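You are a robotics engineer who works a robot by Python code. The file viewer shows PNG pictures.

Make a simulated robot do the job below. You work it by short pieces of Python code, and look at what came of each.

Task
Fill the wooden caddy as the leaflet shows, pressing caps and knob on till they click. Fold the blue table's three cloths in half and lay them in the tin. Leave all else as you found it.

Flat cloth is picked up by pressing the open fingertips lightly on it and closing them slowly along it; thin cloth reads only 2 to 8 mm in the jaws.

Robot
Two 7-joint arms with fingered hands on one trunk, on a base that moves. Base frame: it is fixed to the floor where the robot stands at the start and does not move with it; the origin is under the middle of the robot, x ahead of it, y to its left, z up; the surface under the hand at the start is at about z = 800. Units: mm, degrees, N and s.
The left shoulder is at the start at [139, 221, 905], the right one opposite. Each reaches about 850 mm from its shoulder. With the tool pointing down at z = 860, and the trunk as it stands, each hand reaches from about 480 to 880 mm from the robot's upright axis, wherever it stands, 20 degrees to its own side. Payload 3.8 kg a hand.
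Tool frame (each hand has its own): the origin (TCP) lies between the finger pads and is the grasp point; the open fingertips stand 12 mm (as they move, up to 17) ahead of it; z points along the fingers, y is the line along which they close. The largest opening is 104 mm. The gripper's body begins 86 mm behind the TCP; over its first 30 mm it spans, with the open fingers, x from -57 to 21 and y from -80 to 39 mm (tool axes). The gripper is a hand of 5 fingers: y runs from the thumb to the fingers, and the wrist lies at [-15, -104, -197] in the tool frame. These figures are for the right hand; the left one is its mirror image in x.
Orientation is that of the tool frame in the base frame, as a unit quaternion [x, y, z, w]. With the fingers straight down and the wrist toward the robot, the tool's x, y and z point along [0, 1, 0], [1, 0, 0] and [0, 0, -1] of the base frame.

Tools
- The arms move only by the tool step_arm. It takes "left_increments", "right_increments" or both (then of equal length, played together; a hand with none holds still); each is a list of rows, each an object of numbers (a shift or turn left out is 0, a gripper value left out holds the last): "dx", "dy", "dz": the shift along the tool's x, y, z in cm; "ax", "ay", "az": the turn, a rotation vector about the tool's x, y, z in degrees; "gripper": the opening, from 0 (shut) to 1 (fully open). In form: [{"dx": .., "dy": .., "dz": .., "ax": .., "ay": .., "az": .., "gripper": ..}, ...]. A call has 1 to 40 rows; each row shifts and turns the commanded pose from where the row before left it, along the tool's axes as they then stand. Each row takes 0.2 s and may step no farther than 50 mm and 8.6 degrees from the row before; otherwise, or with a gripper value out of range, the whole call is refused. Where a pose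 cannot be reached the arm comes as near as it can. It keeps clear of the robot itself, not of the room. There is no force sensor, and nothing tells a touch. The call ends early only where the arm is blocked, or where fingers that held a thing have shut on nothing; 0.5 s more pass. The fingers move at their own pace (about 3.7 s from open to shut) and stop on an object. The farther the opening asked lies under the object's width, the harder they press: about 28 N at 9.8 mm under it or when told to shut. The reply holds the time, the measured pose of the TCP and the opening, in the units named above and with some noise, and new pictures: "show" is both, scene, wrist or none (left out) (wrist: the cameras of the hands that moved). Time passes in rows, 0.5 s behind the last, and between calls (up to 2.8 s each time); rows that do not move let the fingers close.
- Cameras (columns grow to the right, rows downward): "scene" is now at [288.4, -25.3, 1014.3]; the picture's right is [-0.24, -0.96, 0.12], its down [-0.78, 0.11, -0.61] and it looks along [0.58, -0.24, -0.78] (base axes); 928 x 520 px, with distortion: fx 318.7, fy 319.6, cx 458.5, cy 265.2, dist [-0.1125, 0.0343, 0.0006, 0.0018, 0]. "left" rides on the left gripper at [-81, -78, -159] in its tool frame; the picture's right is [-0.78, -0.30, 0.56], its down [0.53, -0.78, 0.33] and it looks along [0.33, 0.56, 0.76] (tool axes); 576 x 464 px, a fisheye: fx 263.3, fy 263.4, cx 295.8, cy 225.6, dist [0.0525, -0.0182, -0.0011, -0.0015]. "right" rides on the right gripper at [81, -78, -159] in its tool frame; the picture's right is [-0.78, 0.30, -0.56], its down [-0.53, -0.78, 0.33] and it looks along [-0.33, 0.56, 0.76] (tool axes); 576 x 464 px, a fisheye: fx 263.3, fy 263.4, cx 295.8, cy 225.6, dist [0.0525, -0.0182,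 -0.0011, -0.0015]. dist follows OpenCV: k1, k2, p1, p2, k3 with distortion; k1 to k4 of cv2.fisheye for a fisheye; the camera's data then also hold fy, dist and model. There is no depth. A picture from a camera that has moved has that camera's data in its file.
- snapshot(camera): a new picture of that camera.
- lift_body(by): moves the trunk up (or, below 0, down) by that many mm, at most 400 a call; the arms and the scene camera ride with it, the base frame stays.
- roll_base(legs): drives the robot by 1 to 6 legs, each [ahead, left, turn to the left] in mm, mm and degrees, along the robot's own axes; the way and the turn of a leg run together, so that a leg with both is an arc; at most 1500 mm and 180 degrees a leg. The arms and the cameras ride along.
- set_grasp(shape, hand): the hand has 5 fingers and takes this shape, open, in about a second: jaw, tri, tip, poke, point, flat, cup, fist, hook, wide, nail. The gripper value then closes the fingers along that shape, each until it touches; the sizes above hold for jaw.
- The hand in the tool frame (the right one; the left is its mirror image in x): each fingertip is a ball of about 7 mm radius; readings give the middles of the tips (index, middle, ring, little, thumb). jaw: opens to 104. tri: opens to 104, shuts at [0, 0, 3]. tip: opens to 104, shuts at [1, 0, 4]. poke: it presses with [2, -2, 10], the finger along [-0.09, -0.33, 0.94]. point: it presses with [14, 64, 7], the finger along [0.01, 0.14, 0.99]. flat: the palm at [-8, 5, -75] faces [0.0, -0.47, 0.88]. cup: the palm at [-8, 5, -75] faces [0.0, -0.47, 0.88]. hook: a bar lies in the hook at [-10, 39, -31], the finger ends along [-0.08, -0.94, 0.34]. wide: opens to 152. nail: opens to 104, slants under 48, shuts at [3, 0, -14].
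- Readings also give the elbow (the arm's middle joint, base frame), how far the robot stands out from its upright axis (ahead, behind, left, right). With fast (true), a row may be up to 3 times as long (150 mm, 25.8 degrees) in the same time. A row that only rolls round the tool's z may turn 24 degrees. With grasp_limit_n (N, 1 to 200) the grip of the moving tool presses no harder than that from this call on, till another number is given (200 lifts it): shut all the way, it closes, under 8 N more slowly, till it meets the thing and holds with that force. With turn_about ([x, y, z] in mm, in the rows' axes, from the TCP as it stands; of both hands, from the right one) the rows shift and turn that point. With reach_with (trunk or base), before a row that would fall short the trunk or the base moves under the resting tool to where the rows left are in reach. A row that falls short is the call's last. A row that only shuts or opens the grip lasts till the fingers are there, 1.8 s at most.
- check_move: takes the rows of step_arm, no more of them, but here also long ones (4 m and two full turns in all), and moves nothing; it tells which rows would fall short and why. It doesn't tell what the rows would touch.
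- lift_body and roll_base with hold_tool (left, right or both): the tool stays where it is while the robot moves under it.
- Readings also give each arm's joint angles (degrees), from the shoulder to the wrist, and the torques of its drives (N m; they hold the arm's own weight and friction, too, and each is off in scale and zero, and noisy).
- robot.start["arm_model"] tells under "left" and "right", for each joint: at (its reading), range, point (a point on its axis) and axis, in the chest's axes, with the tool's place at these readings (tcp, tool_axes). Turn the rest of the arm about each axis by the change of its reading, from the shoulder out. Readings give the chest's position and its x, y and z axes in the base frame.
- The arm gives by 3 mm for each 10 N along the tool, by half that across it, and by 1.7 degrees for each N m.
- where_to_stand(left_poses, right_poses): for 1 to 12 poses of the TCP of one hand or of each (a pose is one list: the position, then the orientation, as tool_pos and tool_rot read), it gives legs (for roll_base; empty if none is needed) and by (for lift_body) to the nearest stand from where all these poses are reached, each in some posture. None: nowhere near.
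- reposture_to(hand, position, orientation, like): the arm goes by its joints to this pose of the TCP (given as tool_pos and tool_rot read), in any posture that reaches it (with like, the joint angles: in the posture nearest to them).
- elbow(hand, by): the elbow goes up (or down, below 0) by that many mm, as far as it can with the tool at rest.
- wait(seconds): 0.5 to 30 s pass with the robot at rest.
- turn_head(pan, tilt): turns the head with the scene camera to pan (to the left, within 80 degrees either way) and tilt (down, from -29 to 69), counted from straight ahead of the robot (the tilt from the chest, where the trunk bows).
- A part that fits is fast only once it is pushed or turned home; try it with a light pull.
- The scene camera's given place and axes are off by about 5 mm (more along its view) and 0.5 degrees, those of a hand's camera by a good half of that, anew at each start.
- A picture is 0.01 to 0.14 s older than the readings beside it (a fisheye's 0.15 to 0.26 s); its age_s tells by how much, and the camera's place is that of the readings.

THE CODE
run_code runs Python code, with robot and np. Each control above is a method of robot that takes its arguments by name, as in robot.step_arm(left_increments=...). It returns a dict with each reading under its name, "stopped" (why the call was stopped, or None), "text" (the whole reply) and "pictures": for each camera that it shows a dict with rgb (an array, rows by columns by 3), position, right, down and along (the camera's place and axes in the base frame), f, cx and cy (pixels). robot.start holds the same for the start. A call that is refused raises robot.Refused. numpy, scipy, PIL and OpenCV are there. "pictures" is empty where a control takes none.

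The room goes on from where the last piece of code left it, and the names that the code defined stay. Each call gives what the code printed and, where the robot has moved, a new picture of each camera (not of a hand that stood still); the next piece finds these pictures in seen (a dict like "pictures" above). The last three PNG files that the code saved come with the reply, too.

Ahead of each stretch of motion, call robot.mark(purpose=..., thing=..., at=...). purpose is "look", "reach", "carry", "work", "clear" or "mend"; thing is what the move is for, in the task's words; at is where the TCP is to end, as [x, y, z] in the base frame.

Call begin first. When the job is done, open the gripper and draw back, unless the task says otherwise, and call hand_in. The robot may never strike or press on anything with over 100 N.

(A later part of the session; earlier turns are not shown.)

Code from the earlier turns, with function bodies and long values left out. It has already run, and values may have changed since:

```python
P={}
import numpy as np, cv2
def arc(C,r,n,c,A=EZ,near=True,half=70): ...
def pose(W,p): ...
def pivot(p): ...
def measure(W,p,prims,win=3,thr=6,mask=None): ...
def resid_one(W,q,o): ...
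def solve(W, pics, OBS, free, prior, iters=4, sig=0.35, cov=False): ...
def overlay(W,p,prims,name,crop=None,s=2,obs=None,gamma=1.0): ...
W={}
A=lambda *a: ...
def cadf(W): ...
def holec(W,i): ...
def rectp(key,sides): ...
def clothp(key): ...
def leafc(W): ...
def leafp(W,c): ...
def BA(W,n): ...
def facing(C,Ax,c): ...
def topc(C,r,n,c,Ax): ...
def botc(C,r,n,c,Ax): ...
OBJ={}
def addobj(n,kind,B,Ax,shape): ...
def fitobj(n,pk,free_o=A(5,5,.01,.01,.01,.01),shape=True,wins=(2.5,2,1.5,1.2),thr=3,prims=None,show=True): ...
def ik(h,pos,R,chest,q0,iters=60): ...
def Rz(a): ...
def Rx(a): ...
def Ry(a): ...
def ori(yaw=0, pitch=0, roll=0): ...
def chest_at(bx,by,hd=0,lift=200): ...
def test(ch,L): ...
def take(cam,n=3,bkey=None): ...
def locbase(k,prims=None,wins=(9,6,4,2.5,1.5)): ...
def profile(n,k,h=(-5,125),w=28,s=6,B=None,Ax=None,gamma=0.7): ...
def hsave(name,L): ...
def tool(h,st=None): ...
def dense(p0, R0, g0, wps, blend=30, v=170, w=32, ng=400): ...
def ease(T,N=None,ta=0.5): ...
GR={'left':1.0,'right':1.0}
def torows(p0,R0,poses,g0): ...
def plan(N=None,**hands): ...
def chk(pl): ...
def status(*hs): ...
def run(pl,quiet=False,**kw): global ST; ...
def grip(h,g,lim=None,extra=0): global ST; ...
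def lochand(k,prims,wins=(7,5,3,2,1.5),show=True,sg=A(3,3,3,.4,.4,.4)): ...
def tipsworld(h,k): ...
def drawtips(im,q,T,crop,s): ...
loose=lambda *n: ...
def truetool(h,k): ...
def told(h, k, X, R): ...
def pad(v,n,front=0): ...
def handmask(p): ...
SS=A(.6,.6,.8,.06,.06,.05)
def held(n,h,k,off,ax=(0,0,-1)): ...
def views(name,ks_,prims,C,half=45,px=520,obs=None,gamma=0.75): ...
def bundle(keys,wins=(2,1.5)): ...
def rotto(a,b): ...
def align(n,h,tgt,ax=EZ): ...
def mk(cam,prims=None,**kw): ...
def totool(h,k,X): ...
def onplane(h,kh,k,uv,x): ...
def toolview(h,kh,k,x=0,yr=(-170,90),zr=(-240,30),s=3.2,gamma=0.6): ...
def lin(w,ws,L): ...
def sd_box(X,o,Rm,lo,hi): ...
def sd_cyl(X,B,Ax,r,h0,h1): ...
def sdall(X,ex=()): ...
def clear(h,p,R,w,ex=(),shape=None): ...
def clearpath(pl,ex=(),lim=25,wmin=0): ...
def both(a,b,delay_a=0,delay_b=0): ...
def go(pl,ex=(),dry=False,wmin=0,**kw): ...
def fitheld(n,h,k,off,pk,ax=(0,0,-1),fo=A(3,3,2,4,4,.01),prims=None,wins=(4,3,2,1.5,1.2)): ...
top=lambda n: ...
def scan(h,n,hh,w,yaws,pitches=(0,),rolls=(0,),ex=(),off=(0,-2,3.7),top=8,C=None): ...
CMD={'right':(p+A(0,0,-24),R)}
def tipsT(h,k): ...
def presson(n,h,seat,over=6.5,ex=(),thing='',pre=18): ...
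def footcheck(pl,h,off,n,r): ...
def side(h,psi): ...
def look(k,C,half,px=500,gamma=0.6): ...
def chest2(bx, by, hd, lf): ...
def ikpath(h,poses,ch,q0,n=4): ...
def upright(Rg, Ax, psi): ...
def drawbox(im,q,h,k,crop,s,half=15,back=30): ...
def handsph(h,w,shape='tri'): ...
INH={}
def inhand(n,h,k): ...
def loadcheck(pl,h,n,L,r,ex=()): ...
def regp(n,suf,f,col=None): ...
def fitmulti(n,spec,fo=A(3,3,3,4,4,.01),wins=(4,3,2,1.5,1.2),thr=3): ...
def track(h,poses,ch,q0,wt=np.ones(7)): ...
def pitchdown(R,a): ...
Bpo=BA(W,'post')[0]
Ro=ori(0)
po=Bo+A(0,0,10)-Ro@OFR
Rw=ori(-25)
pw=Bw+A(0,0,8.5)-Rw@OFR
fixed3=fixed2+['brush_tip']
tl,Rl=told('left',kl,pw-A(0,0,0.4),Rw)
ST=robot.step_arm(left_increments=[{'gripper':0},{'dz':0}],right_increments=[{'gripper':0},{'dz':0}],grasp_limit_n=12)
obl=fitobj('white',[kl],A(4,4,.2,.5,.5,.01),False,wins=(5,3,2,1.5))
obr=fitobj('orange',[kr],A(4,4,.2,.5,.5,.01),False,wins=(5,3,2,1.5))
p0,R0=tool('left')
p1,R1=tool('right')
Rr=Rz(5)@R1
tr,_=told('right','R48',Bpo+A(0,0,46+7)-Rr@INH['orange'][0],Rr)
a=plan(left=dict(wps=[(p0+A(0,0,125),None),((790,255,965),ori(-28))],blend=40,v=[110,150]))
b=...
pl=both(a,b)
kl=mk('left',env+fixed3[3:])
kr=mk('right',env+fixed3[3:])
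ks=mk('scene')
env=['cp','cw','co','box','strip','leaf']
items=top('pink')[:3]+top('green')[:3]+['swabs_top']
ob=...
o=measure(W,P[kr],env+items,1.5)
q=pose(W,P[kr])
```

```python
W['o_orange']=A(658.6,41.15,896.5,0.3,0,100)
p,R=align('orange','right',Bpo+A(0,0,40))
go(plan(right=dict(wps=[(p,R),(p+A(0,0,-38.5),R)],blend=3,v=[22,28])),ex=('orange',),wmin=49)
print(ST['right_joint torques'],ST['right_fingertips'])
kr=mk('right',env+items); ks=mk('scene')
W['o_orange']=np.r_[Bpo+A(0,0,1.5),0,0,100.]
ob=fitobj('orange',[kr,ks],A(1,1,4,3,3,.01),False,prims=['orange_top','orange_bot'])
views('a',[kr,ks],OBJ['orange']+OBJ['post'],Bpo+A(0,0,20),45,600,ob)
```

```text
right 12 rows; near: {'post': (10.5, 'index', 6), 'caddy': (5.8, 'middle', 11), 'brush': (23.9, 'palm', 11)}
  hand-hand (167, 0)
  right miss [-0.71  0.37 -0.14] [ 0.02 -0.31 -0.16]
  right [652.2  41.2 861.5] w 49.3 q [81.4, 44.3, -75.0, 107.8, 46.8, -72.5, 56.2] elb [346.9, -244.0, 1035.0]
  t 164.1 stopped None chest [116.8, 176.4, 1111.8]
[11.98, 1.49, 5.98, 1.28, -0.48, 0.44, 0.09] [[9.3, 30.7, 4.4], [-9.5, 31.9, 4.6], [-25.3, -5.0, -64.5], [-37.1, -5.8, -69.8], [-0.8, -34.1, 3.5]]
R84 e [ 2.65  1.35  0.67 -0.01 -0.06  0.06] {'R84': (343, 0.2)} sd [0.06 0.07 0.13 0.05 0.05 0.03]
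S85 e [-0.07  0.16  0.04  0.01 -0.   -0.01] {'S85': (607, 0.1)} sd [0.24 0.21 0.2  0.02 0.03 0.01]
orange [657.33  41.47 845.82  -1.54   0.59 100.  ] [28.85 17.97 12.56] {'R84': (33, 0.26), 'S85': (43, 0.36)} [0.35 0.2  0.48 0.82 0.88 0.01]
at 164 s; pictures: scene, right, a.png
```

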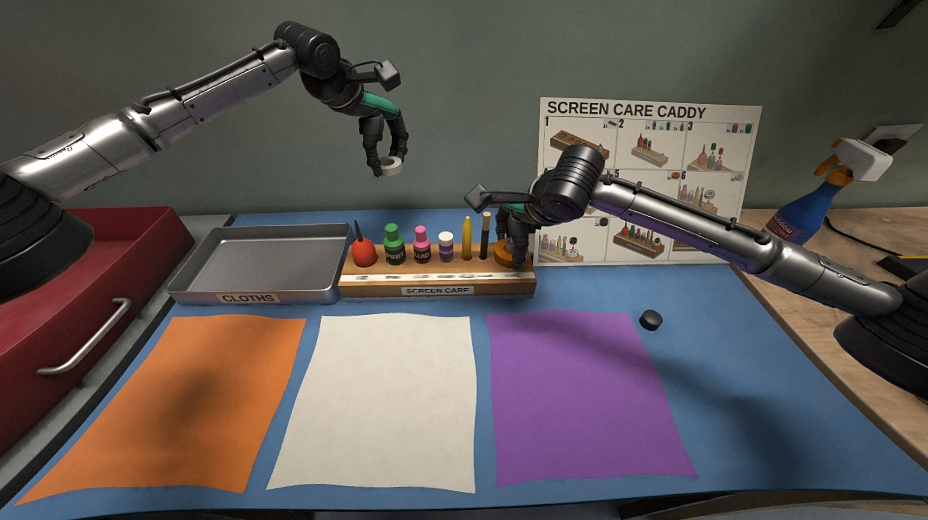

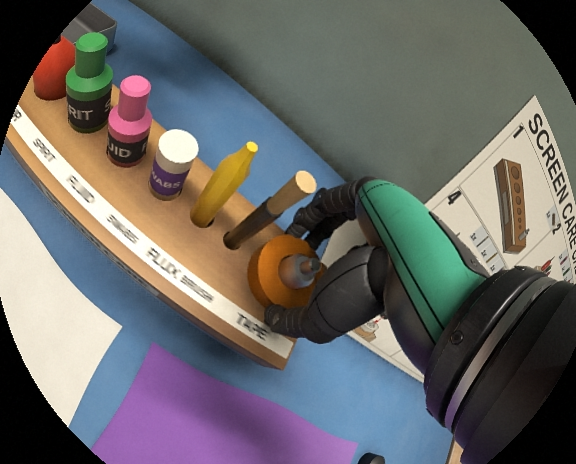

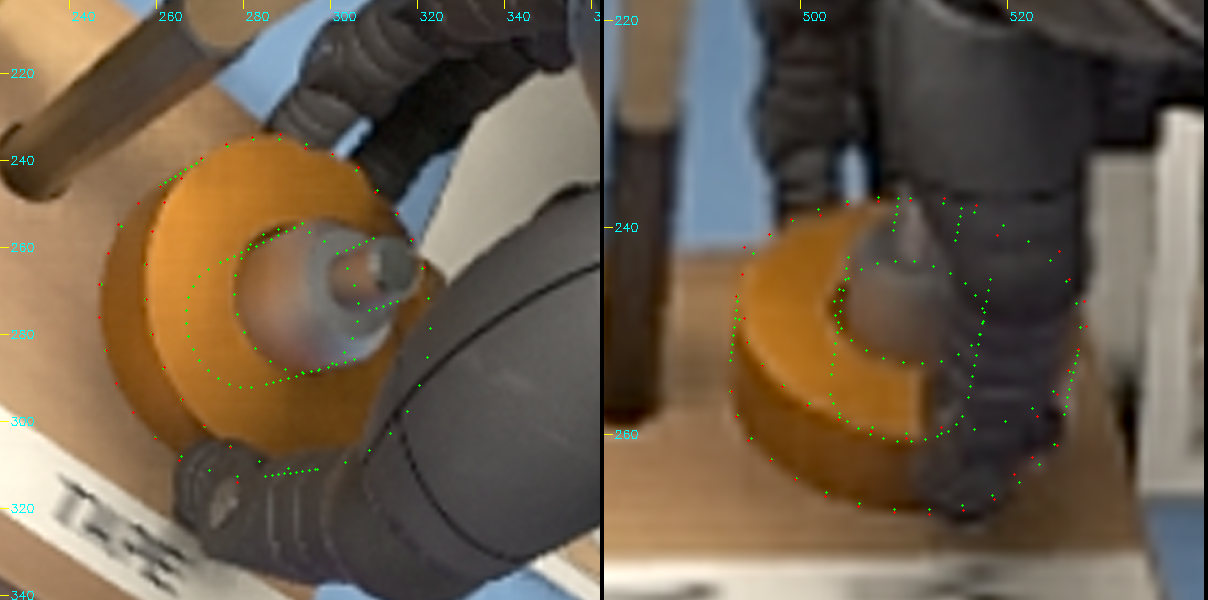

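```python
robot.mark(purpose="clear", thing="orange tape roll", at=[640,20,950])
grip('right',0.66)
W['o_orange']=np.r_[Bpo,0,0,100.]
robot.mark(purpose="carry", thing="white tape roll", at=[657,41,876])
p0,R0=tool('left'); p1,R1=tool('right')
Bk=BA(W,'knob')[0]; Rk=ori(10); pk=Bk+A(0,0,10.5)-Rk@A(0,-1.5,4.1)
tr,Rr=told('right','R53',pk,Rk)
Rl=Rz(-22)@R0; tl,_=told('left','L38',Bpo+A(0,0,46+7)-Rl@INH['white'][0],Rl); tl=tl+A(1,-0.5,1.5)
a=plan(right=dict(wps=[(p1+A(0,0,62),None),(tr+A(20,50,120),Rr,0.46),(tr+A(0,0,62),Rr),(tr+A(0,0,28),Rr)],blend=[16,50,15],v=[90,200,130,80]))
b=plan(left=dict(wps=[(A(725,85,975),Rl),(tl+A(3,-2,58),Rl),(tl+A(0,0,30),Rl),(tl,Rl)],blend=[40,18,8],v=[170,120,70,50]))
pl=both(a,b,0,4); loadcheck(pl,'left','white',14,25,('table','caddy','post','orange'))
go(pl,ex=('white',),wmin=40)
kl=mk('left',env+items); kr=mk('right',env+loose('knob')+['orange_top','orange_bot']); ks=mk('scene')
ob=fitheld('white','left',kl,INH['white'][0],[kl,kr,ks],ax=INH['white'][1],fo=A(2,2,2,3,3,.01),wins=(3,2,1.5,1.2)); print(W['o_white'][:3]-Bpo)
views('a',[kl,kr,ks],OBJ['white']+['post_pin','orange_top'],Bpo+A(0,0,48),42,520,ob)
```

```text
right width 69.3 [[9.0, 40.8, 3.5], [-8.4, 42.3, 4.1], [-24.7, -6.0, -57.3], [-36.6, -7.5, -62.9], [-0.3, -43.1, 2.9]] None
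  load {'brush': (14, 19)}
  right 20 rows; near: {'caddy': (9.6, 'thumb', 0), 'orange': (2.0, 'middle', 0), 'post': (15.7, 'ring', 0), 'brush': (24.7, 'palm', 0), 'knob': (17.4, 'middle', 15)}
  left 20 rows; near: {'brush': (14.3, 'thumb', 18), 'post': (20.0, 'thumb', 19)}
  hand-hand (146, 3)
  right miss [ 1.71 -0.77  0.07] [0.08 0.23 0.11]
  left miss [ 0.13  0.28 -0.03] [0.09 0.13 0.14]
  right [ 525.9 -183.   843. ] w 47.9 q [70.5, 94.9, -72.4, 125.5, 69.4, -43.7, 25.6] elb [129.0, -339.7, 1111.2]
  left [659.9  42.  910.5] w 39.5 q [96.9, 16.0, -84.1, 82.0, 71.8, -59.5, 22.9] elb [461.2, 428.1, 1086.9]
  t 170.0 stopped None chest [116.7, 176.3, 1111.5]
L86 e [-0.92 -0.99  1.66 -0.27  0.22 -0.12] {'L86': (314, 0.2)} sd [0.09 0.11 0.12 0.05 0.05 0.03]
R87 e [ 1.9  -0.29 -0.61 -0.28 -0.09  0.09] {'R87': (281, 0.14)} sd [0.14 0.13 0.38 0.07 0.1  0.04]
S88 e [-0.09  0.09  0.08  0.01 -0.   -0.  ] {'S88': (603, 0.09)} sd [0.24 0.21 0.2  0.02 0.03 0.01]
guess [655.01  41.94 898.09   0.32   0.65 100.  ]
white [655.08  42.47 897.98  -1.93  -0.87 100.  ] [25.09 13.84 12.39] {'L86': (57, 0.29), 'S88': (69, 0.17)} [0.24 0.15 0.3  0.65 0.95 0.01]
in tool [-0.41 -4.03 11.54] [ -2.63  -0.46 -99.96]
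[-1.58  1.29 52.83]
at 170 s; pictures: scene, right, left, a.png
```

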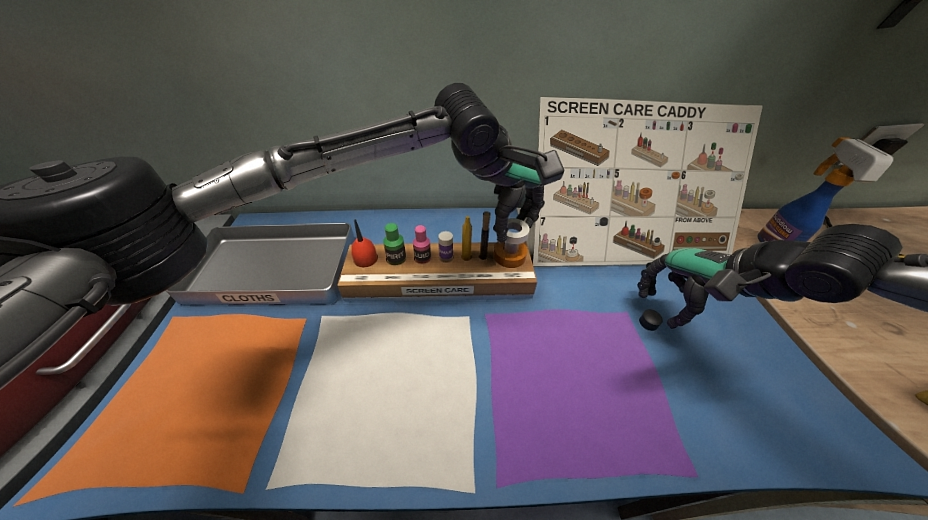

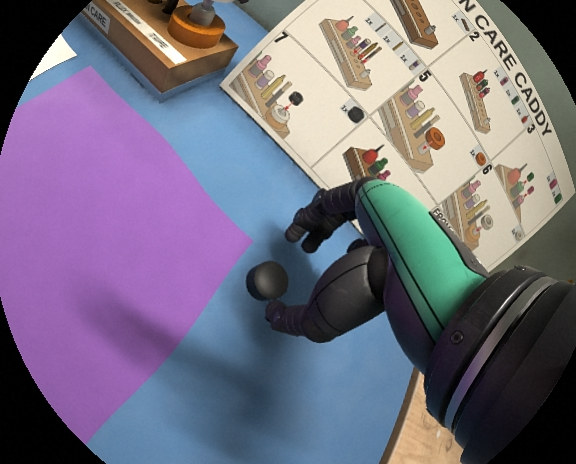

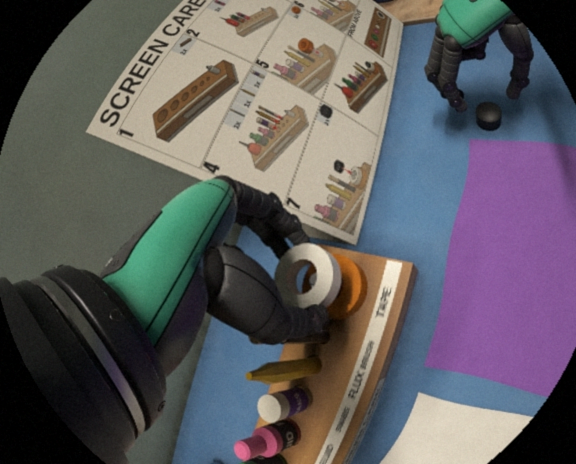

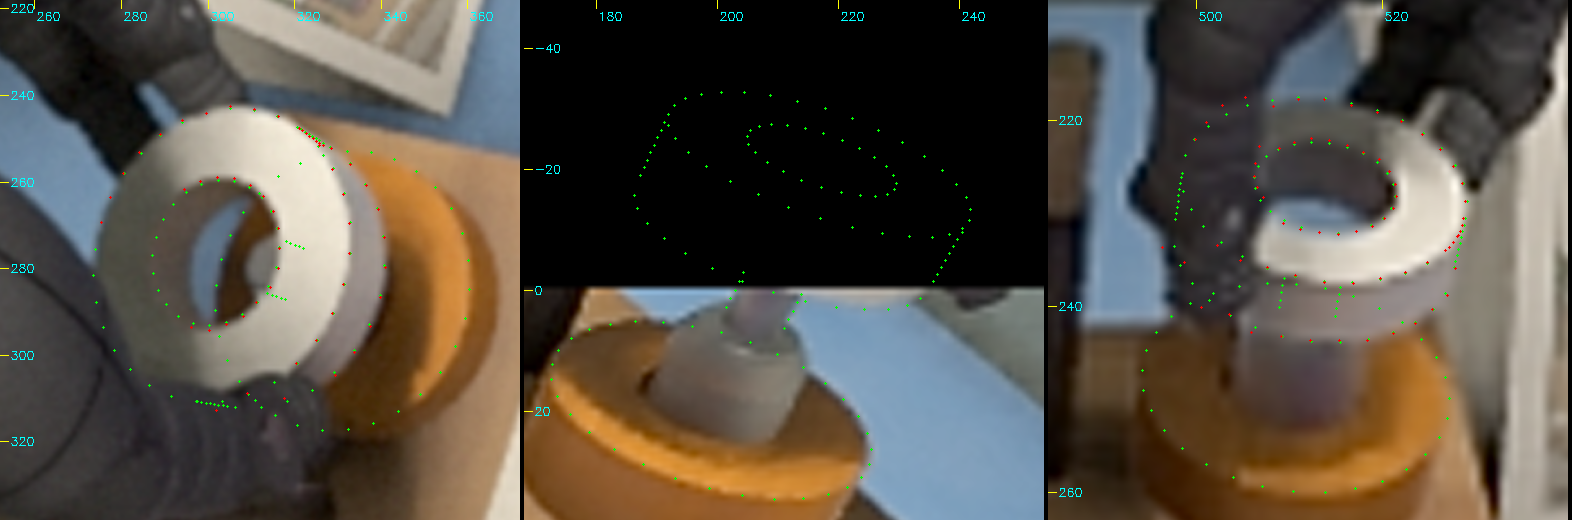

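```python
W['o_white']=A(655.05,42.3,898.0,-0.7,0,100)
p,R=align('white','left',Bpo+A(0,0,40))
tr,Rr=told('right',kr,pk,Rk)
pl=plan(left=dict(wps=[(p,R),(p+A(0,0,-40+18+1.2),R)],blend=3,v=[22,22]),right=dict(wps=[(tr+A(0,0,16),Rr),(tr,Rr)],v=40,blend=5))
go(pl,ex=('white',),wmin=40)
print(ST['left_joint torques'],ST['left_fingertips'])
kl=mk('left',env+items); ks=mk('scene')
W['o_white']=np.r_[Bpo+A(0,0,19),0,0,100.]
ob=fitobj('white',[kl,ks],A(1,1,4,3,3,.01),False,prims=['white_top','white_bot'])
views('a',[kl,ks],OBJ['white']+['post_pin'],Bpo+A(0,0,28),42,600,ob)
```

```text
left 11 rows; near: {'post': (6.0, 'thumb', 8), 'brush': (12.6, 'thumb', 8), 'orange': (3.3, 'index', 10), 'caddy': (20.8, 'middle', 10)}
  right 11 rows; near: {'knob': (5.9, 'middle', 6), 'table': (5.4, 'middle', 10)}
  hand-hand (201, 9)
  left miss [-0.39 -0.48  0.08] [ 0.  -0.4 -0. ]
  right miss [-0.6  -0.46 -0.09] [-0.15  0.25  0.07]
  left [661.2  40.4 876.9] w 39.5 q [93.7, 15.5, -85.5, 81.1, 69.1, -56.7, 23.1] elb [460.1, 426.0, 1070.1]
  right [ 523.6 -181.8  815.3] w 47.9 q [67.8, 93.8, -74.6, 124.7, 64.5, -40.3, 28.4] elb [134.1, -339.9, 1106.0]
  t 172.5 stopped None chest [116.8, 176.2, 1111.5]
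[13.36, 0.17, 7.19, 1.08, -0.31, 0.94, 0.06] [[-9.2, 25.8, 4.8], [9.0, 23.9, 3.6], [24.8, -4.7, -64.7], [36.5, -4.3, -70.5], [0.6, -32.5, 2.7]]
L89 e [-0.6  -0.99  1.81 -0.38  0.24 -0.09] {'L89': (273, 0.2)} sd [0.07 0.08 0.11 0.05 0.05 0.03]
S90 e [-0.1   0.11  0.12  0.01 -0.   -0.01] {'S90': (613, 0.1)} sd [0.24 0.21 0.2  0.02 0.03 0.01]
white [657.29  40.92 864.04  -1.32  -0.61 100.  ] [25.09 13.84 12.39] {'L89': (31, 0.22), 'S90': (38, 0.14)} [0.3  0.19 0.41 0.71 1.13 0.01]
at 173 s; pictures: scene, right, left, a.png
```

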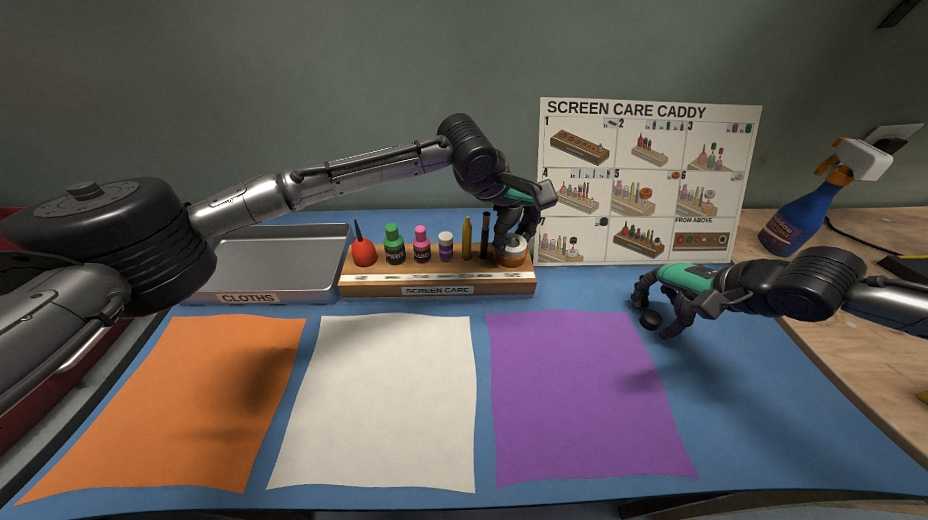

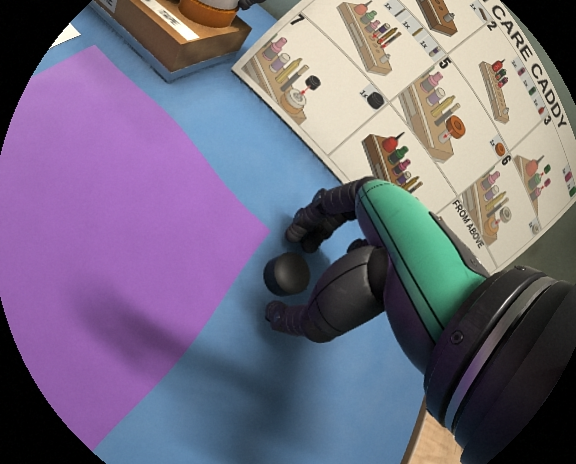

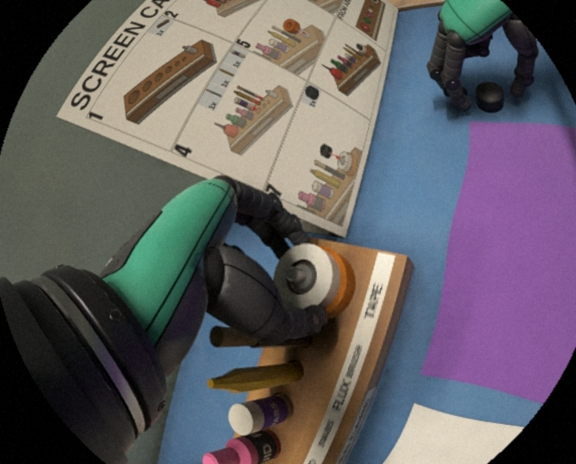

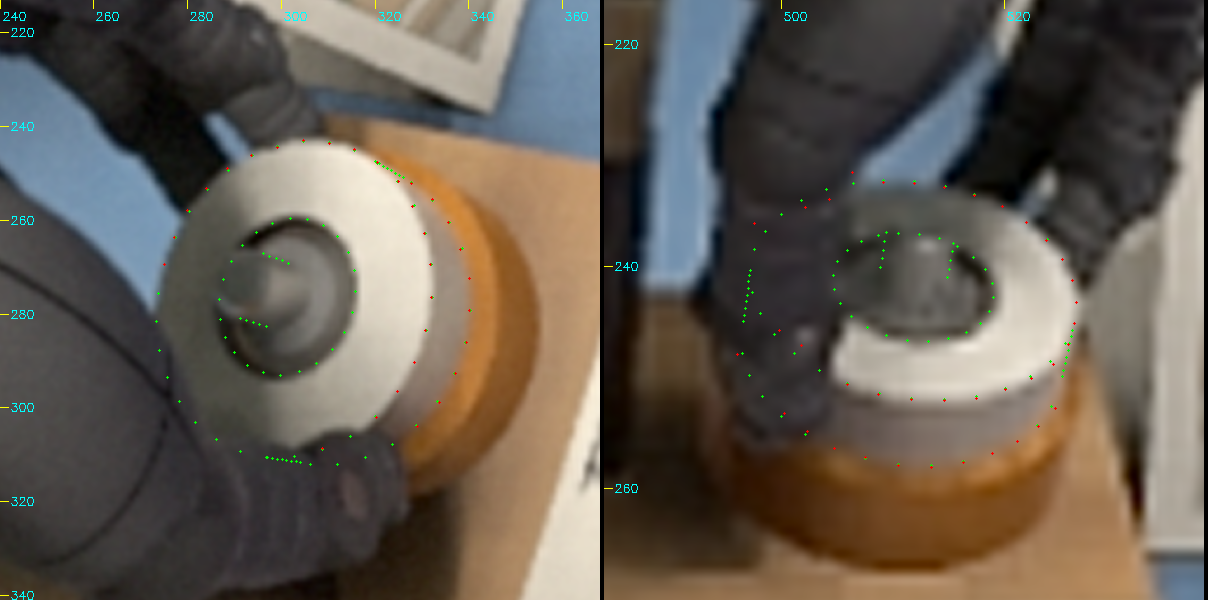

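```python
robot.mark(purpose="clear", thing="white tape roll", at=[690,265,990])
ST=robot.step_arm(left_increments=[{'gripper':0.54},{'dz':0}],right_increments=[{'gripper':0},{'dz':0}],grasp_limit_n=18); GR['left']=0.54; GR['right']=0
status(); print(ST['right_fingertips'])
W['o_white']=np.r_[Bpo+A(0,0,18),0,0,100.]
kr=mk('right',env+['orange_bot']); kl=mk('left',env+items)
obr=fitobj('knob',[kr,kl],A(4,4,.2,1,1,.01),False,wins=(4,3,2,1.5)); inhand('knob','right',kr)
robot.mark(purpose="carry", thing="black knob", at=[657,41,893])
p0,R0=tool('left'); p1,R1=tool('right')
Rr=Rz(-5)@R1; tr,_=told('right','R82',Bpo+A(0,0,46+7)-Rr@INH['knob'][0],Rr); tr+=A(0,0,1.5)
a=plan(left=dict(wps=[(p0+A(0,0,95),None),((690,265,990),ori(-45))],blend=22,v=[100,190]))
b=plan(right=dict(wps=[(p1+A(0,0,95),None),(tr+A(-25,-80,28),Rr),(tr+A(0,0,22),Rr),(tr,Rr)],blend=[45,40,13],v=[110,180,110,50]))
pl=both(a,b,0,3); loadcheck(pl,'right','knob',18,16,('table','caddy','post'))
go(pl,ex=('knob',),wmin=24); print(ST['right_fingertips'])
kl=mk('left',env+items); kr=mk('right',env+items+['orange_bot']); ks=mk('scene')
ob=fitheld('knob','right',kr,INH['knob'][0],[kl,kr,ks],ax=INH['knob'][1],fo=A(2,2,2,3,3,.01),wins=(3,2,1.5,1.2)); print(W['o_knob'][:3]-Bpo)
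views('a',[kr,kl,ks],OBJ['knob']+['post_pin','white_top'],Bpo+A(0,0,48),34,520,ob,0.55)
```

```text
left [661.2  40.6 877.2] w 57.0 q [93.7, 15.6, -85.5, 81.1, 69.0, -56.7, 23.1] elb [460.1, 426.0, 1070.1]
  right [ 523.6 -181.7  815.6] w 24.8 q [67.8, 93.8, -74.6, 124.7, 64.5, -40.3, 28.4] elb [134.1, -339.9, 1106.0]
  t 174.4 stopped None chest [116.7, 176.3, 1111.5]
[[9.1, 16.8, 4.0], [-9.1, 18.0, 3.7], [-25.1, -7.0, -62.0], [-36.3, -9.0, -68.7], [0.6, -22.4, 3.5]]
R91 e [ 2.15 -0.1  -0.84 -0.3  -0.18  0.14] {'R91': (136, 0.09)} sd [0.29 0.17 0.66 0.13 0.18 0.06]
L92 e [-0.84 -1.15  1.07 -0.37  0.24 -0.12] {'L92': (273, 0.18)} sd [0.07 0.08 0.11 0.05 0.05 0.03]
knob [ 526.74 -183.13  799.58   -0.24    0.17  100.  ] [15.81 16.84] {'R91': (52, 0.29), 'L92': (55, 0.24)} [0.14 0.14 0.15 0.75 0.69 0.01]
knob in hand [-0.29 -2.01 14.25] [   0.1    -0.37 -100.  ]
  load {'orange': (19, 20), 'white': (5, 20), 'brush': (27, 20)}
  left 21 rows; near: {'leaflet': (24.8, 'middle', 0), 'orange': (8.4, 'thumb', 0), 'white': (0.8, 'thumb', 0), 'post': (13.7, 'thumb', 0), 'brush': (13.4, 'thumb', 0)}
  right 21 rows; near: {'table': (9.5, 'middle', 0), 'post': (15.2, 'middle', 20), 'white': (24.7, 'middle', 20)}
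  hand-hand (160, 18)
  left miss [ 1.1  0.3 -0.3] [-0.09  0.21 -0.23]
  right miss [-0.87  1.04  1.07] [ 0.08 -0.23  0.21]
  left [691.1 265.3 989.7] w 56.7 q [99.3, 47.2, -74.5, 93.6, 86.8, -67.5, 5.1] elb [402.0, 575.0, 1106.0]
  right [653.3  42.2 913.7] w 23.1 q [85.5, 43.4, -71.1, 107.7, 52.6, -78.0, 53.1] elb [354.2, -240.9, 1053.1]
  t 179.1 stopped None chest [116.6, 176.4, 1111.9]
[[9.1, 16.8, 4.0], [-9.1, 18.0, 3.7], [-24.2, -4.7, -64.8], [-37.1, -4.4, -70.9], [0.6, -22.4, 3.5]]
L93 e [-0.08 -1.56  0.42 -0.33  0.1  -0.18] {'L93': (451, 0.17)} sd [0.2  0.21 0.24 0.06 0.07 0.03]
R94 e [ 2.42  1.21  0.88 -0.01  0.05  0.05] {'R94': (419, 0.19)} sd [0.08 0.1  0.12 0.04 0.06 0.02]
S95 e [-0.03  0.15  0.07  0.01  0.   -0.  ] {'S95': (602, 0.1)} sd [0.24 0.21 0.2  0.02 0.03 0.01]
guess [656.6   42.1  899.39  -0.27  -0.48 100.  ]
knob [657.59  41.92 897.69  -1.24  -0.6  100.  ] [15.81 16.84] {'L93': (48, 0.19), 'R94': (49, 0.27), 'S95': (46, 0.3)} [0.19 0.15 0.22 1.06 0.88 0.01]
in tool [-0.57 -1.05 15.95] [  0.07  -1.35 -99.99]
[ 0.94  0.74 52.54]
at 179 s; pictures: scene, right, left, a.png
```

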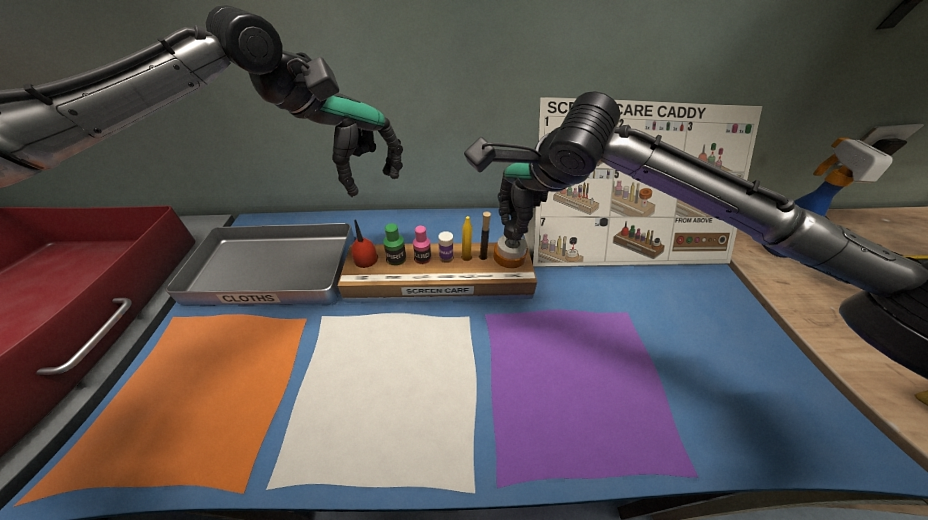

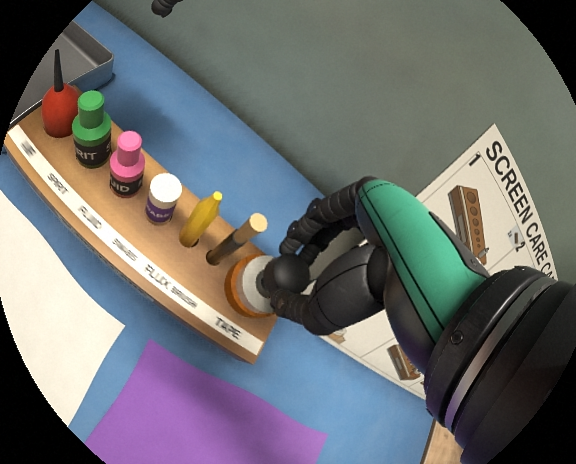

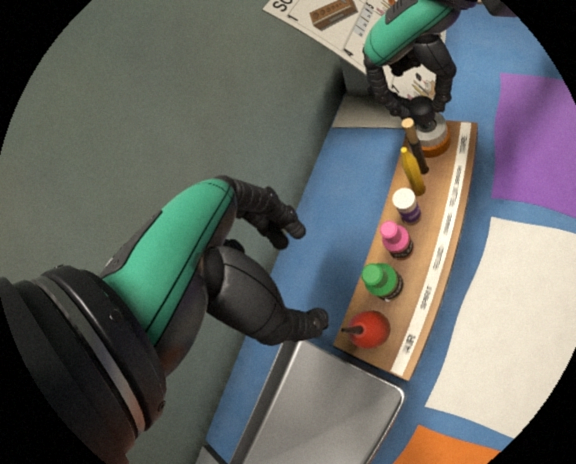

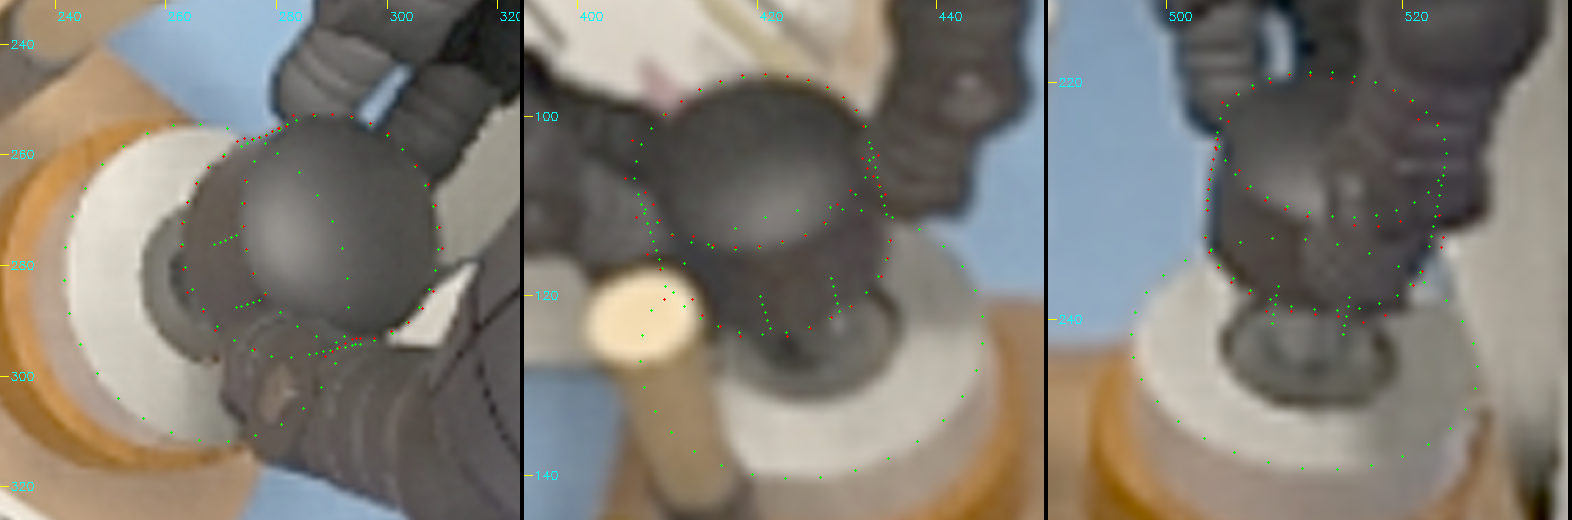

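```python
fitobj('post',['R24','R27','L17','L14','L38','L39','L75','R15','R41','h2','s_scene'],shape=False,wins=(2,1.5))
Bpo=BA(W,'post')[0]; W['o_knob'][3:]=(-0.8,-0.5,100); W['o_knob'][0]-=0.15
seat=Bpo+A(0,0,33.5)
presson('knob','right',seat,7.5,('knob',),'black knob',pre=15)
kl=mk('left',env+items); kr=mk('right',env+items+['orange_bot']); ks=mk('scene')
ob=fitheld('knob','right',kr,(-0.5,-1,15),[kl,kr,ks],fo=A(2,2,3,3,3,.01),wins=(3,2,1.5,1.2)); print(W['o_knob'][:3]-Bpo)
views('a',[kr,kl,ks],OBJ['knob']+['white_top'],Bpo+A(0,0,38),34,520,ob,0.55)
```

```text
post [656.54  41.19 845.15   0.    -0.   100.  ] [11.88 33.    5.15] {'R24': (48, 0.09), 'R27': (48, 0.1), 'L17': (46, 0.15), 'L14': (45, 0.15), 'L38': (43, 0.18), 'L39': (45, 0.17), 'L75': (46, 0.13), 'R15': (48, 0.1), 'R41': (48, 0.09), 'h2': (48, 0.1), 's_scene': (48, 0.1)} [0.03 0.02 0.01 0.01 0.01 0.01]
  right 7 rows; near: {'post': (1.4, 'middle', 6), 'white': (11.7, 'middle', 6)}
  hand-hand (160, 0)
  right miss [ 0.66 -0.05 -0.29] [ 0.03 -0.06  0.  ]
  right [653.2  41.5 899.4] w 23.1 q [84.2, 43.4, -71.8, 107.5, 51.4, -77.1, 53.3] elb [353.2, -241.1, 1046.9]
  t 180.9 stopped None chest [116.6, 176.4, 1111.9]
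  right miss [0.36 0.15 6.71] [ 0.04 -0.39  0.  ]
  right [652.9  41.7 893.9] w 23.1 q [83.4, 43.4, -72.0, 107.4, 50.4, -76.3, 53.4] elb [351.8, -240.9, 1043.9]
  t 182.8 stopped None chest [115.1, 176.7, 1112.3]
[12.18  0.61  5.84  0.69 -0.44  0.43  0.08] [7.11, 0.93, 2.2, -0.14, 0.2, 0.05, 0.03] [[9.1, 16.8, 4.0], [-9.3, 19.1, 3.0], [-24.2, -4.7, -64.8], [-37.1, -4.4, -70.9], [0.6, -22.4, 3.5]]
L96 e [-0.26 -1.7   0.4  -0.36  0.12 -0.19] {'L96': (455, 0.18)} sd [0.2  0.21 0.24 0.06 0.07 0.03]
R97 e [ 1.67  1.13  0.96 -0.04  0.04  0.02] {'R97': (391, 0.2)} sd [0.07 0.09 0.12 0.04 0.05 0.02]
S98 e [-0.06  0.17  0.02  0.01 -0.01 -0.01] {'S98': (609, 0.09)} sd [0.24 0.21 0.2  0.02 0.03 0.01]
guess [656.46  41.33 878.93   0.21  -0.07 100.  ]
knob [656.42  41.33 880.07   0.64  -0.06 100.  ] [15.81 16.84] {'L96': (52, 0.17), 'R97': (50, 0.35), 'S98': (45, 0.2)} [0.17 0.15 0.23 0.96 0.88 0.01]
in tool [-0.5  -1.05 13.86] [  -0.03    0.42 -100.  ]
[-0.13  0.14 34.92]
at 183 s; pictures: scene, right, a.png
```

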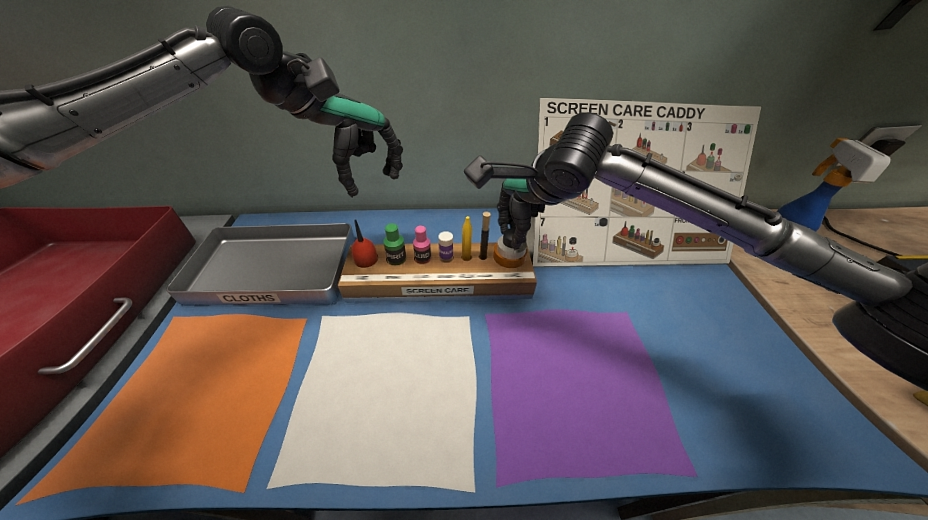

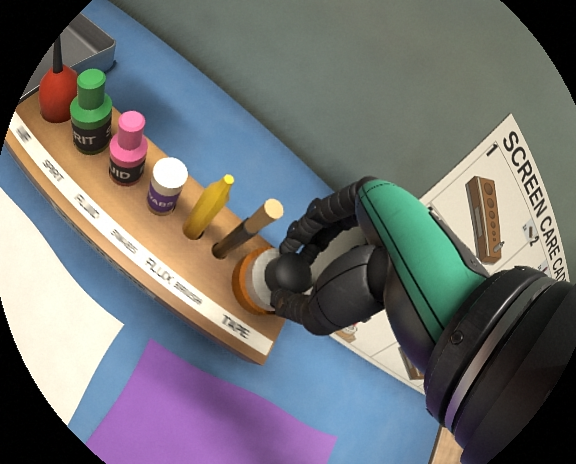

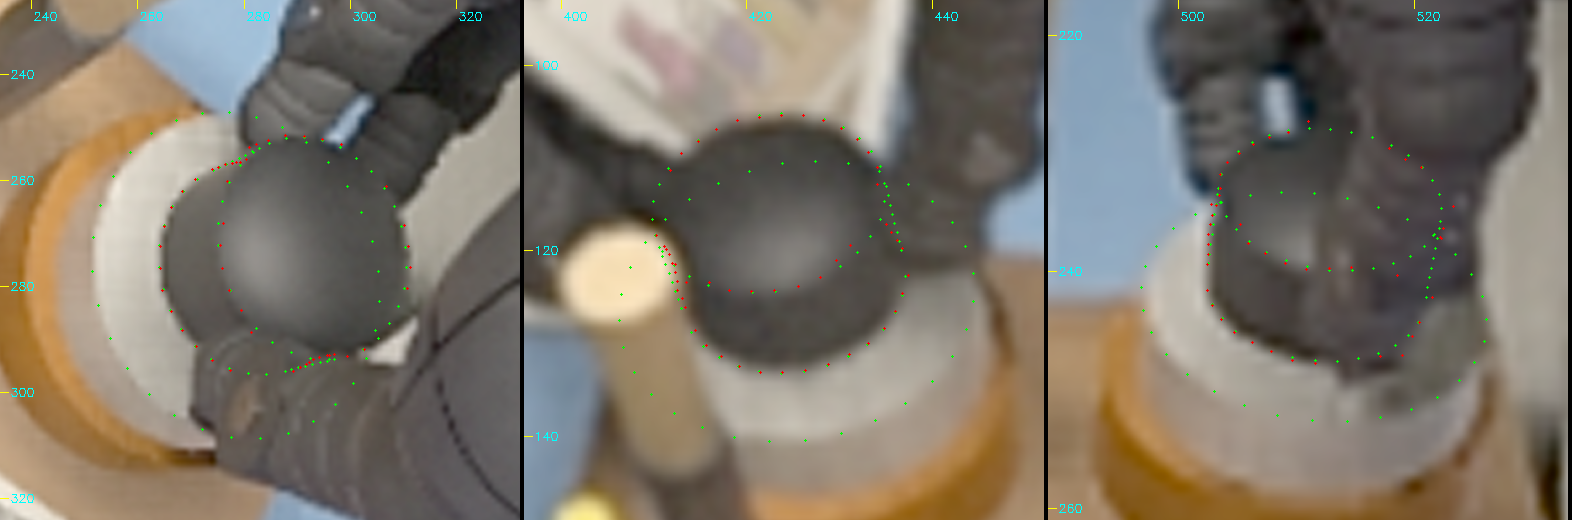

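```python
import inspect
status()
print(CMD['right'])
```

```text
left [689.9 265.4 990.3] w 56.7 q [99.2, 47.1, -74.5, 93.5, 86.8, -67.5, 5.1] elb [402.0, 574.0, 1105.9]
  right [652.9  41.7 893.9] w 23.1 q [83.4, 43.4, -72.0, 107.4, 50.4, -76.3, 53.4] elb [351.8, -240.9, 1043.9]
  t 182.8 stopped None chest [115.1, 176.7, 1112.3]
(array([652.54,  41.55, 887.19]), array([[-0.09,  1.  , -0.01],
       [ 1.  ,  0.09,  0.  ],
       [ 0.  , -0.01, -1.  ]]))
at 183 s; pictures: none, as the robot has not moved
```

```python
pc,Rc=CMD['right']
p0,_=tool('right')
pe=A(pc[0],pc[1],p0[2]+3.0)
robot.mark(purpose="work", thing="knob", at=pe.round().tolist())
print(ST['right_joint torques'])
run(plan(right=dict(wps=[(pe,Rc)],v=12,start=(pc,Rc)))); CMD['right']=(pe,Rc)
print(ST['right_joint torques'],ST['right_fingertips'])
print([k for k in W if k.startswith('o_')]); print(INH.keys())
kr2=mk('right'); ks2=mk('scene'); print(kr2,ks2)
views('v1',[kr,kr2],[],A(656,41,880),half=45)
views('v2',[ks,ks2],[],A(656,41,880),half=45)
```

```text
[7.11, 0.93, 2.2, -0.14, 0.2, 0.05, 0.03]
  right miss [ 0.26 -0.25 -0.7 ] [0.02 0.1  0.  ]
  right [652.8  41.3 896.2] w 22.8 q [83.7, 43.4, -71.7, 107.6, 51.0, -77.0, 53.2] elb [353.0, -240.9, 1044.8]
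  t 184.2 stopped None chest [116.8, 176.4, 1112.1]
[12.73, 0.48, 6.05, 0.86, -0.25, 0.45, 0.03] [[9.1, 16.8, 4.0], [-9.3, 19.1, 3.0], [-24.2, -4.7, -64.8], [-37.1, -4.4, -70.9], [0.5, -22.5, 3.2]]
['o_blower', 'o_green', 'o_pink', 'o_swabs', 'o_orange', 'o_white', 'o_knob', 'o_pcap', 'o_gcap', 'o_post', 'o_flux', 'o_brush']
dict_keys(['flux', 'brush', 'white', 'orange', 'knob'])
R99 e [ 1.48  1.39 -0.02 -0.08 -0.04  0.02] {'R99': (272, 0.15)} sd [0.07 0.11 0.2  0.06 0.06 0.03]
S100 e [-0.08  0.16 -0.02  0.01 -0.01 -0.01] {'S100': (609, 0.1)} sd [0.24 0.21 0.2  0.02 0.03 0.01]
R99 S100
at 184 s; pictures: scene, v1.png, v2.png
```

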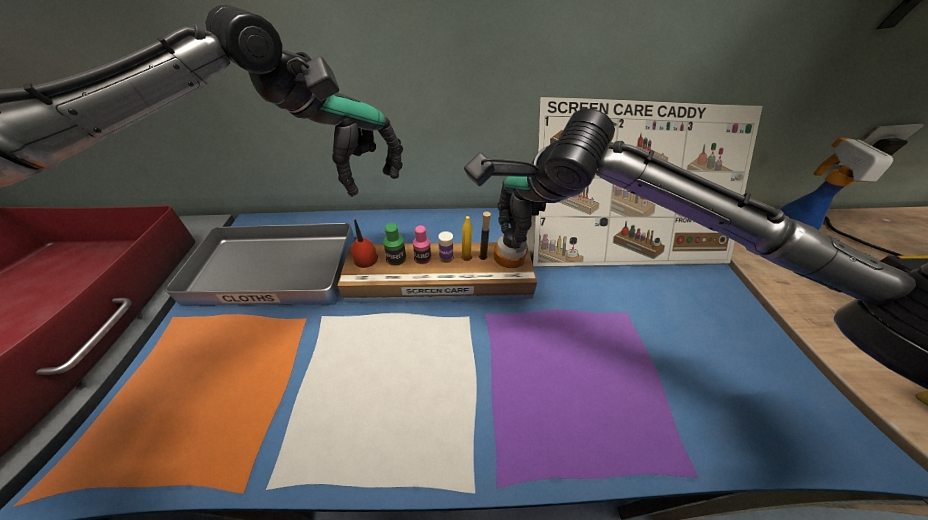

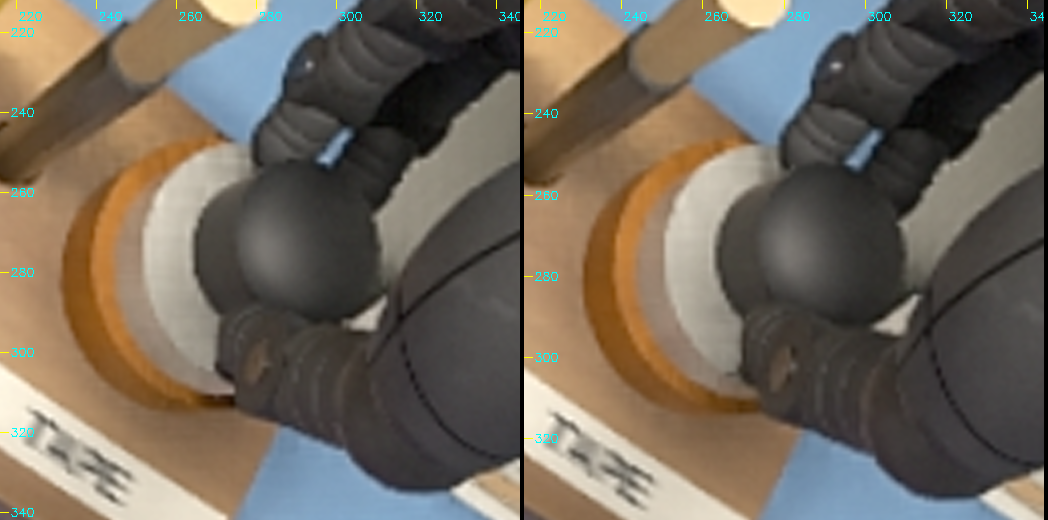

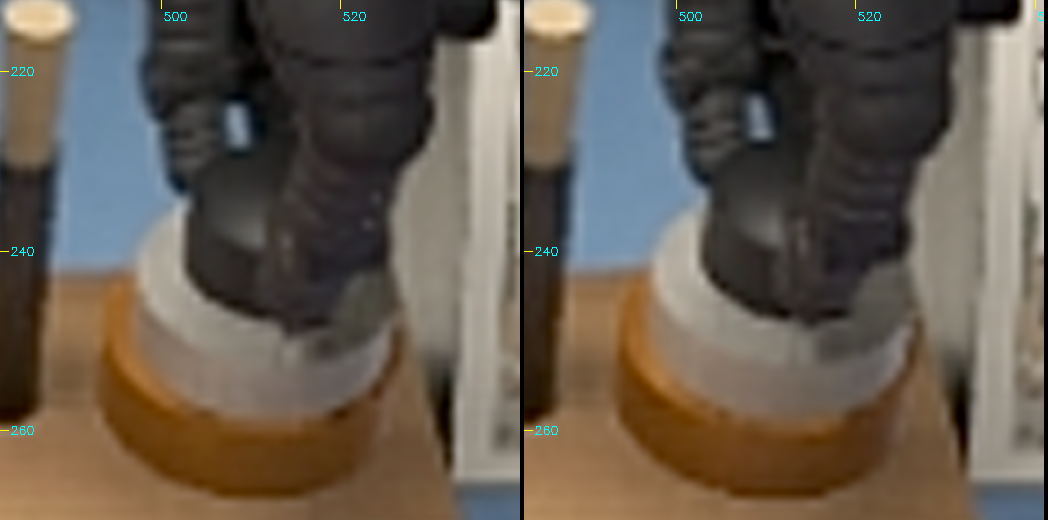

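```python
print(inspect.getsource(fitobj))
print(W['o_knob'],W.get('d_knob'))
import copy
o0=W['o_knob'].copy()
for kk in ([kr,ks],[kr2,ks2]):
    W['o_knob']=o0.copy()
    ob=fitobj('knob',kk,A(3,3,3,.01,.01,.01),False,wins=(3,2,1.5,1.2))
    print(kk,W['o_knob'])
    views('v_'+kk[0],kk,['knob'],A(656,41,885),half=35,obs=ob)
print([k for k in W])
```

```text
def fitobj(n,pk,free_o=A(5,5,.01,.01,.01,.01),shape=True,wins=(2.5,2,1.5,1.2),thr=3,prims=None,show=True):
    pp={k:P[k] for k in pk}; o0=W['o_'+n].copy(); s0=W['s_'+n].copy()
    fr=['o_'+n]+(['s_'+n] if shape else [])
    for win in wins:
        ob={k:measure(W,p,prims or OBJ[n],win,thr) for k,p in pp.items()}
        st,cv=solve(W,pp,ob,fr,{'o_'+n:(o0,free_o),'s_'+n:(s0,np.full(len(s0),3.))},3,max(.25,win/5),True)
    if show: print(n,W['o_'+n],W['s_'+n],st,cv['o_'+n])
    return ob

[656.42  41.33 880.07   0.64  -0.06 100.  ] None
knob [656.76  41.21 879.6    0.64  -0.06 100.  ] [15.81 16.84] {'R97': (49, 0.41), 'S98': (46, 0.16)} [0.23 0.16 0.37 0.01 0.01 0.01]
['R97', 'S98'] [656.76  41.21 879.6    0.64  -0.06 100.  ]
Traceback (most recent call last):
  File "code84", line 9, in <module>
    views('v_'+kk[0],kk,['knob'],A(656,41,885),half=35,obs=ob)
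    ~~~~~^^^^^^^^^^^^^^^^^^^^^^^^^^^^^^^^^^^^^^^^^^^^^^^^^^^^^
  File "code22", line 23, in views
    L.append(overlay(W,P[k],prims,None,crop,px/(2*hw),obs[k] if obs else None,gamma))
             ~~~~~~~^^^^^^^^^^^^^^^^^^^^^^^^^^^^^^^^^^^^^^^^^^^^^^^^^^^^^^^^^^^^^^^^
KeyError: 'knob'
at 184 s; pictures: none, as the robot has not moved
```

```python
for kk in ([kr,ks],[kr2,ks2]):
    W['o_knob']=o0.copy()
    ob=fitobj('knob',kk,A(3,3,3,.01,.01,.01),False,wins=(3,2,1.5,1.2))
    views('v_'+kk[0],kk,OBJ['knob'],A(656,41,885),half=35,obs=ob)
print([k for k in W])
print(W['s_post'],W['s_white'],W['s_orange'],W['o_white'],W['o_orange'])
```

```text
knob [656.76  41.21 879.6    0.64  -0.06 100.  ] [15.81 16.84] {'R97': (49, 0.41), 'S98': (46, 0.16)} [0.23 0.16 0.37 0.01 0.01 0.01]
knob [655.81  41.53 881.15   0.64  -0.06 100.  ] [15.81 16.84] {'R99': (50, 0.34), 'S100': (46, 0.21)} [0.24 0.16 0.38 0.01 0.01 0.01]
['m_scene', 'm_left', 'm_right', 'cad', 'hs', 'hr', 'box', 'strip', 'tz', 'cp', 'cw', 'co', 'leaf', 'e_s_scene', 'e_h1', 'e_h2', 'e_h3', 'e_h4', 'e_r0', 'e_l0', 'e_r1', 'e_l1', 'o_blower', 's_blower', 'o_green', 's_green', 'o_pink', 's_pink', 'o_swabs', 's_swabs', 'o_orange', 's_orange', 'o_white', 's_white', 'o_knob', 's_knob', 'o_pcap', 's_pcap', 'o_gcap', 's_gcap', 'o_post', 's_post', 'o_flux', 's_flux', 'o_brush', 's_brush', 'b1', 'e_S1', 'e_R2', 'e_S3', 'e_R4', 'e_S5', 'e_R6', 'e_S7', 'e_L8', 'e_R9', 'e_L10', 'fl', 'e_R11', 'e_L12', 'e_S13', 'e_L14', 'e_R15', 'e_S16', 'e_L17', 'e_R18', 'e_L19', 'e_R20', 'e_S21', 'e_L22', 'e_R23', 'e_R24', 'e_L25', 'e_S26', 'e_R27', 'e_L28', 'e_R29', 'e_S30', 'e_L31', 'e_R32', 'e_L33', 'e_R34', 'e_L35', 'e_R36', 'e_S37', 'e_L38', 'e_L39', 'e_L40', 'e_R41', 'e_S42', 'e_L43', 'e_R44', 'e_L45', 'e_R46', 'e_L47', 'e_R48', 'e_S49',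 'e_L50', 'e_R51', 'e_L52', 'e_R53', 'e_S54', 'e_L55', 'e_R56', 'e_L57', 'e_R58', 'e_L59', 'e_R60', 'e_S61', 'e_L62', 'e_R63', 'e_S64', 'e_L65', 'e_R66', 'e_S67', 'e_L68', 'e_R69', 'e_S70', 'e_R71', 'e_S72', 'e_S73', 'e_L74', 'e_L75', 'e_R76', 'e_S77', 'e_L78', 'e_R79', 'e_S80', 'e_L81', 'e_R82', 'e_S83', 'e_R84', 'e_S85', 'e_L86', 'e_R87', 'e_S88', 'e_L89', 'e_S90', 'e_R91', 'e_L92', 'e_L93', 'e_R94', 'e_S95', 'e_L96', 'e_R97', 'e_S98', 'e_R99', 'e_S100']
[11.88 33.    5.15] [25.09 13.84 12.39] [28.85 17.97 12.56] [656.65  41.18 863.15   0.     0.   100.  ] [656.65  41.18 845.15   0.     0.   100.  ]
at 184 s; pictures: v_R97.png, v_R99.png
```

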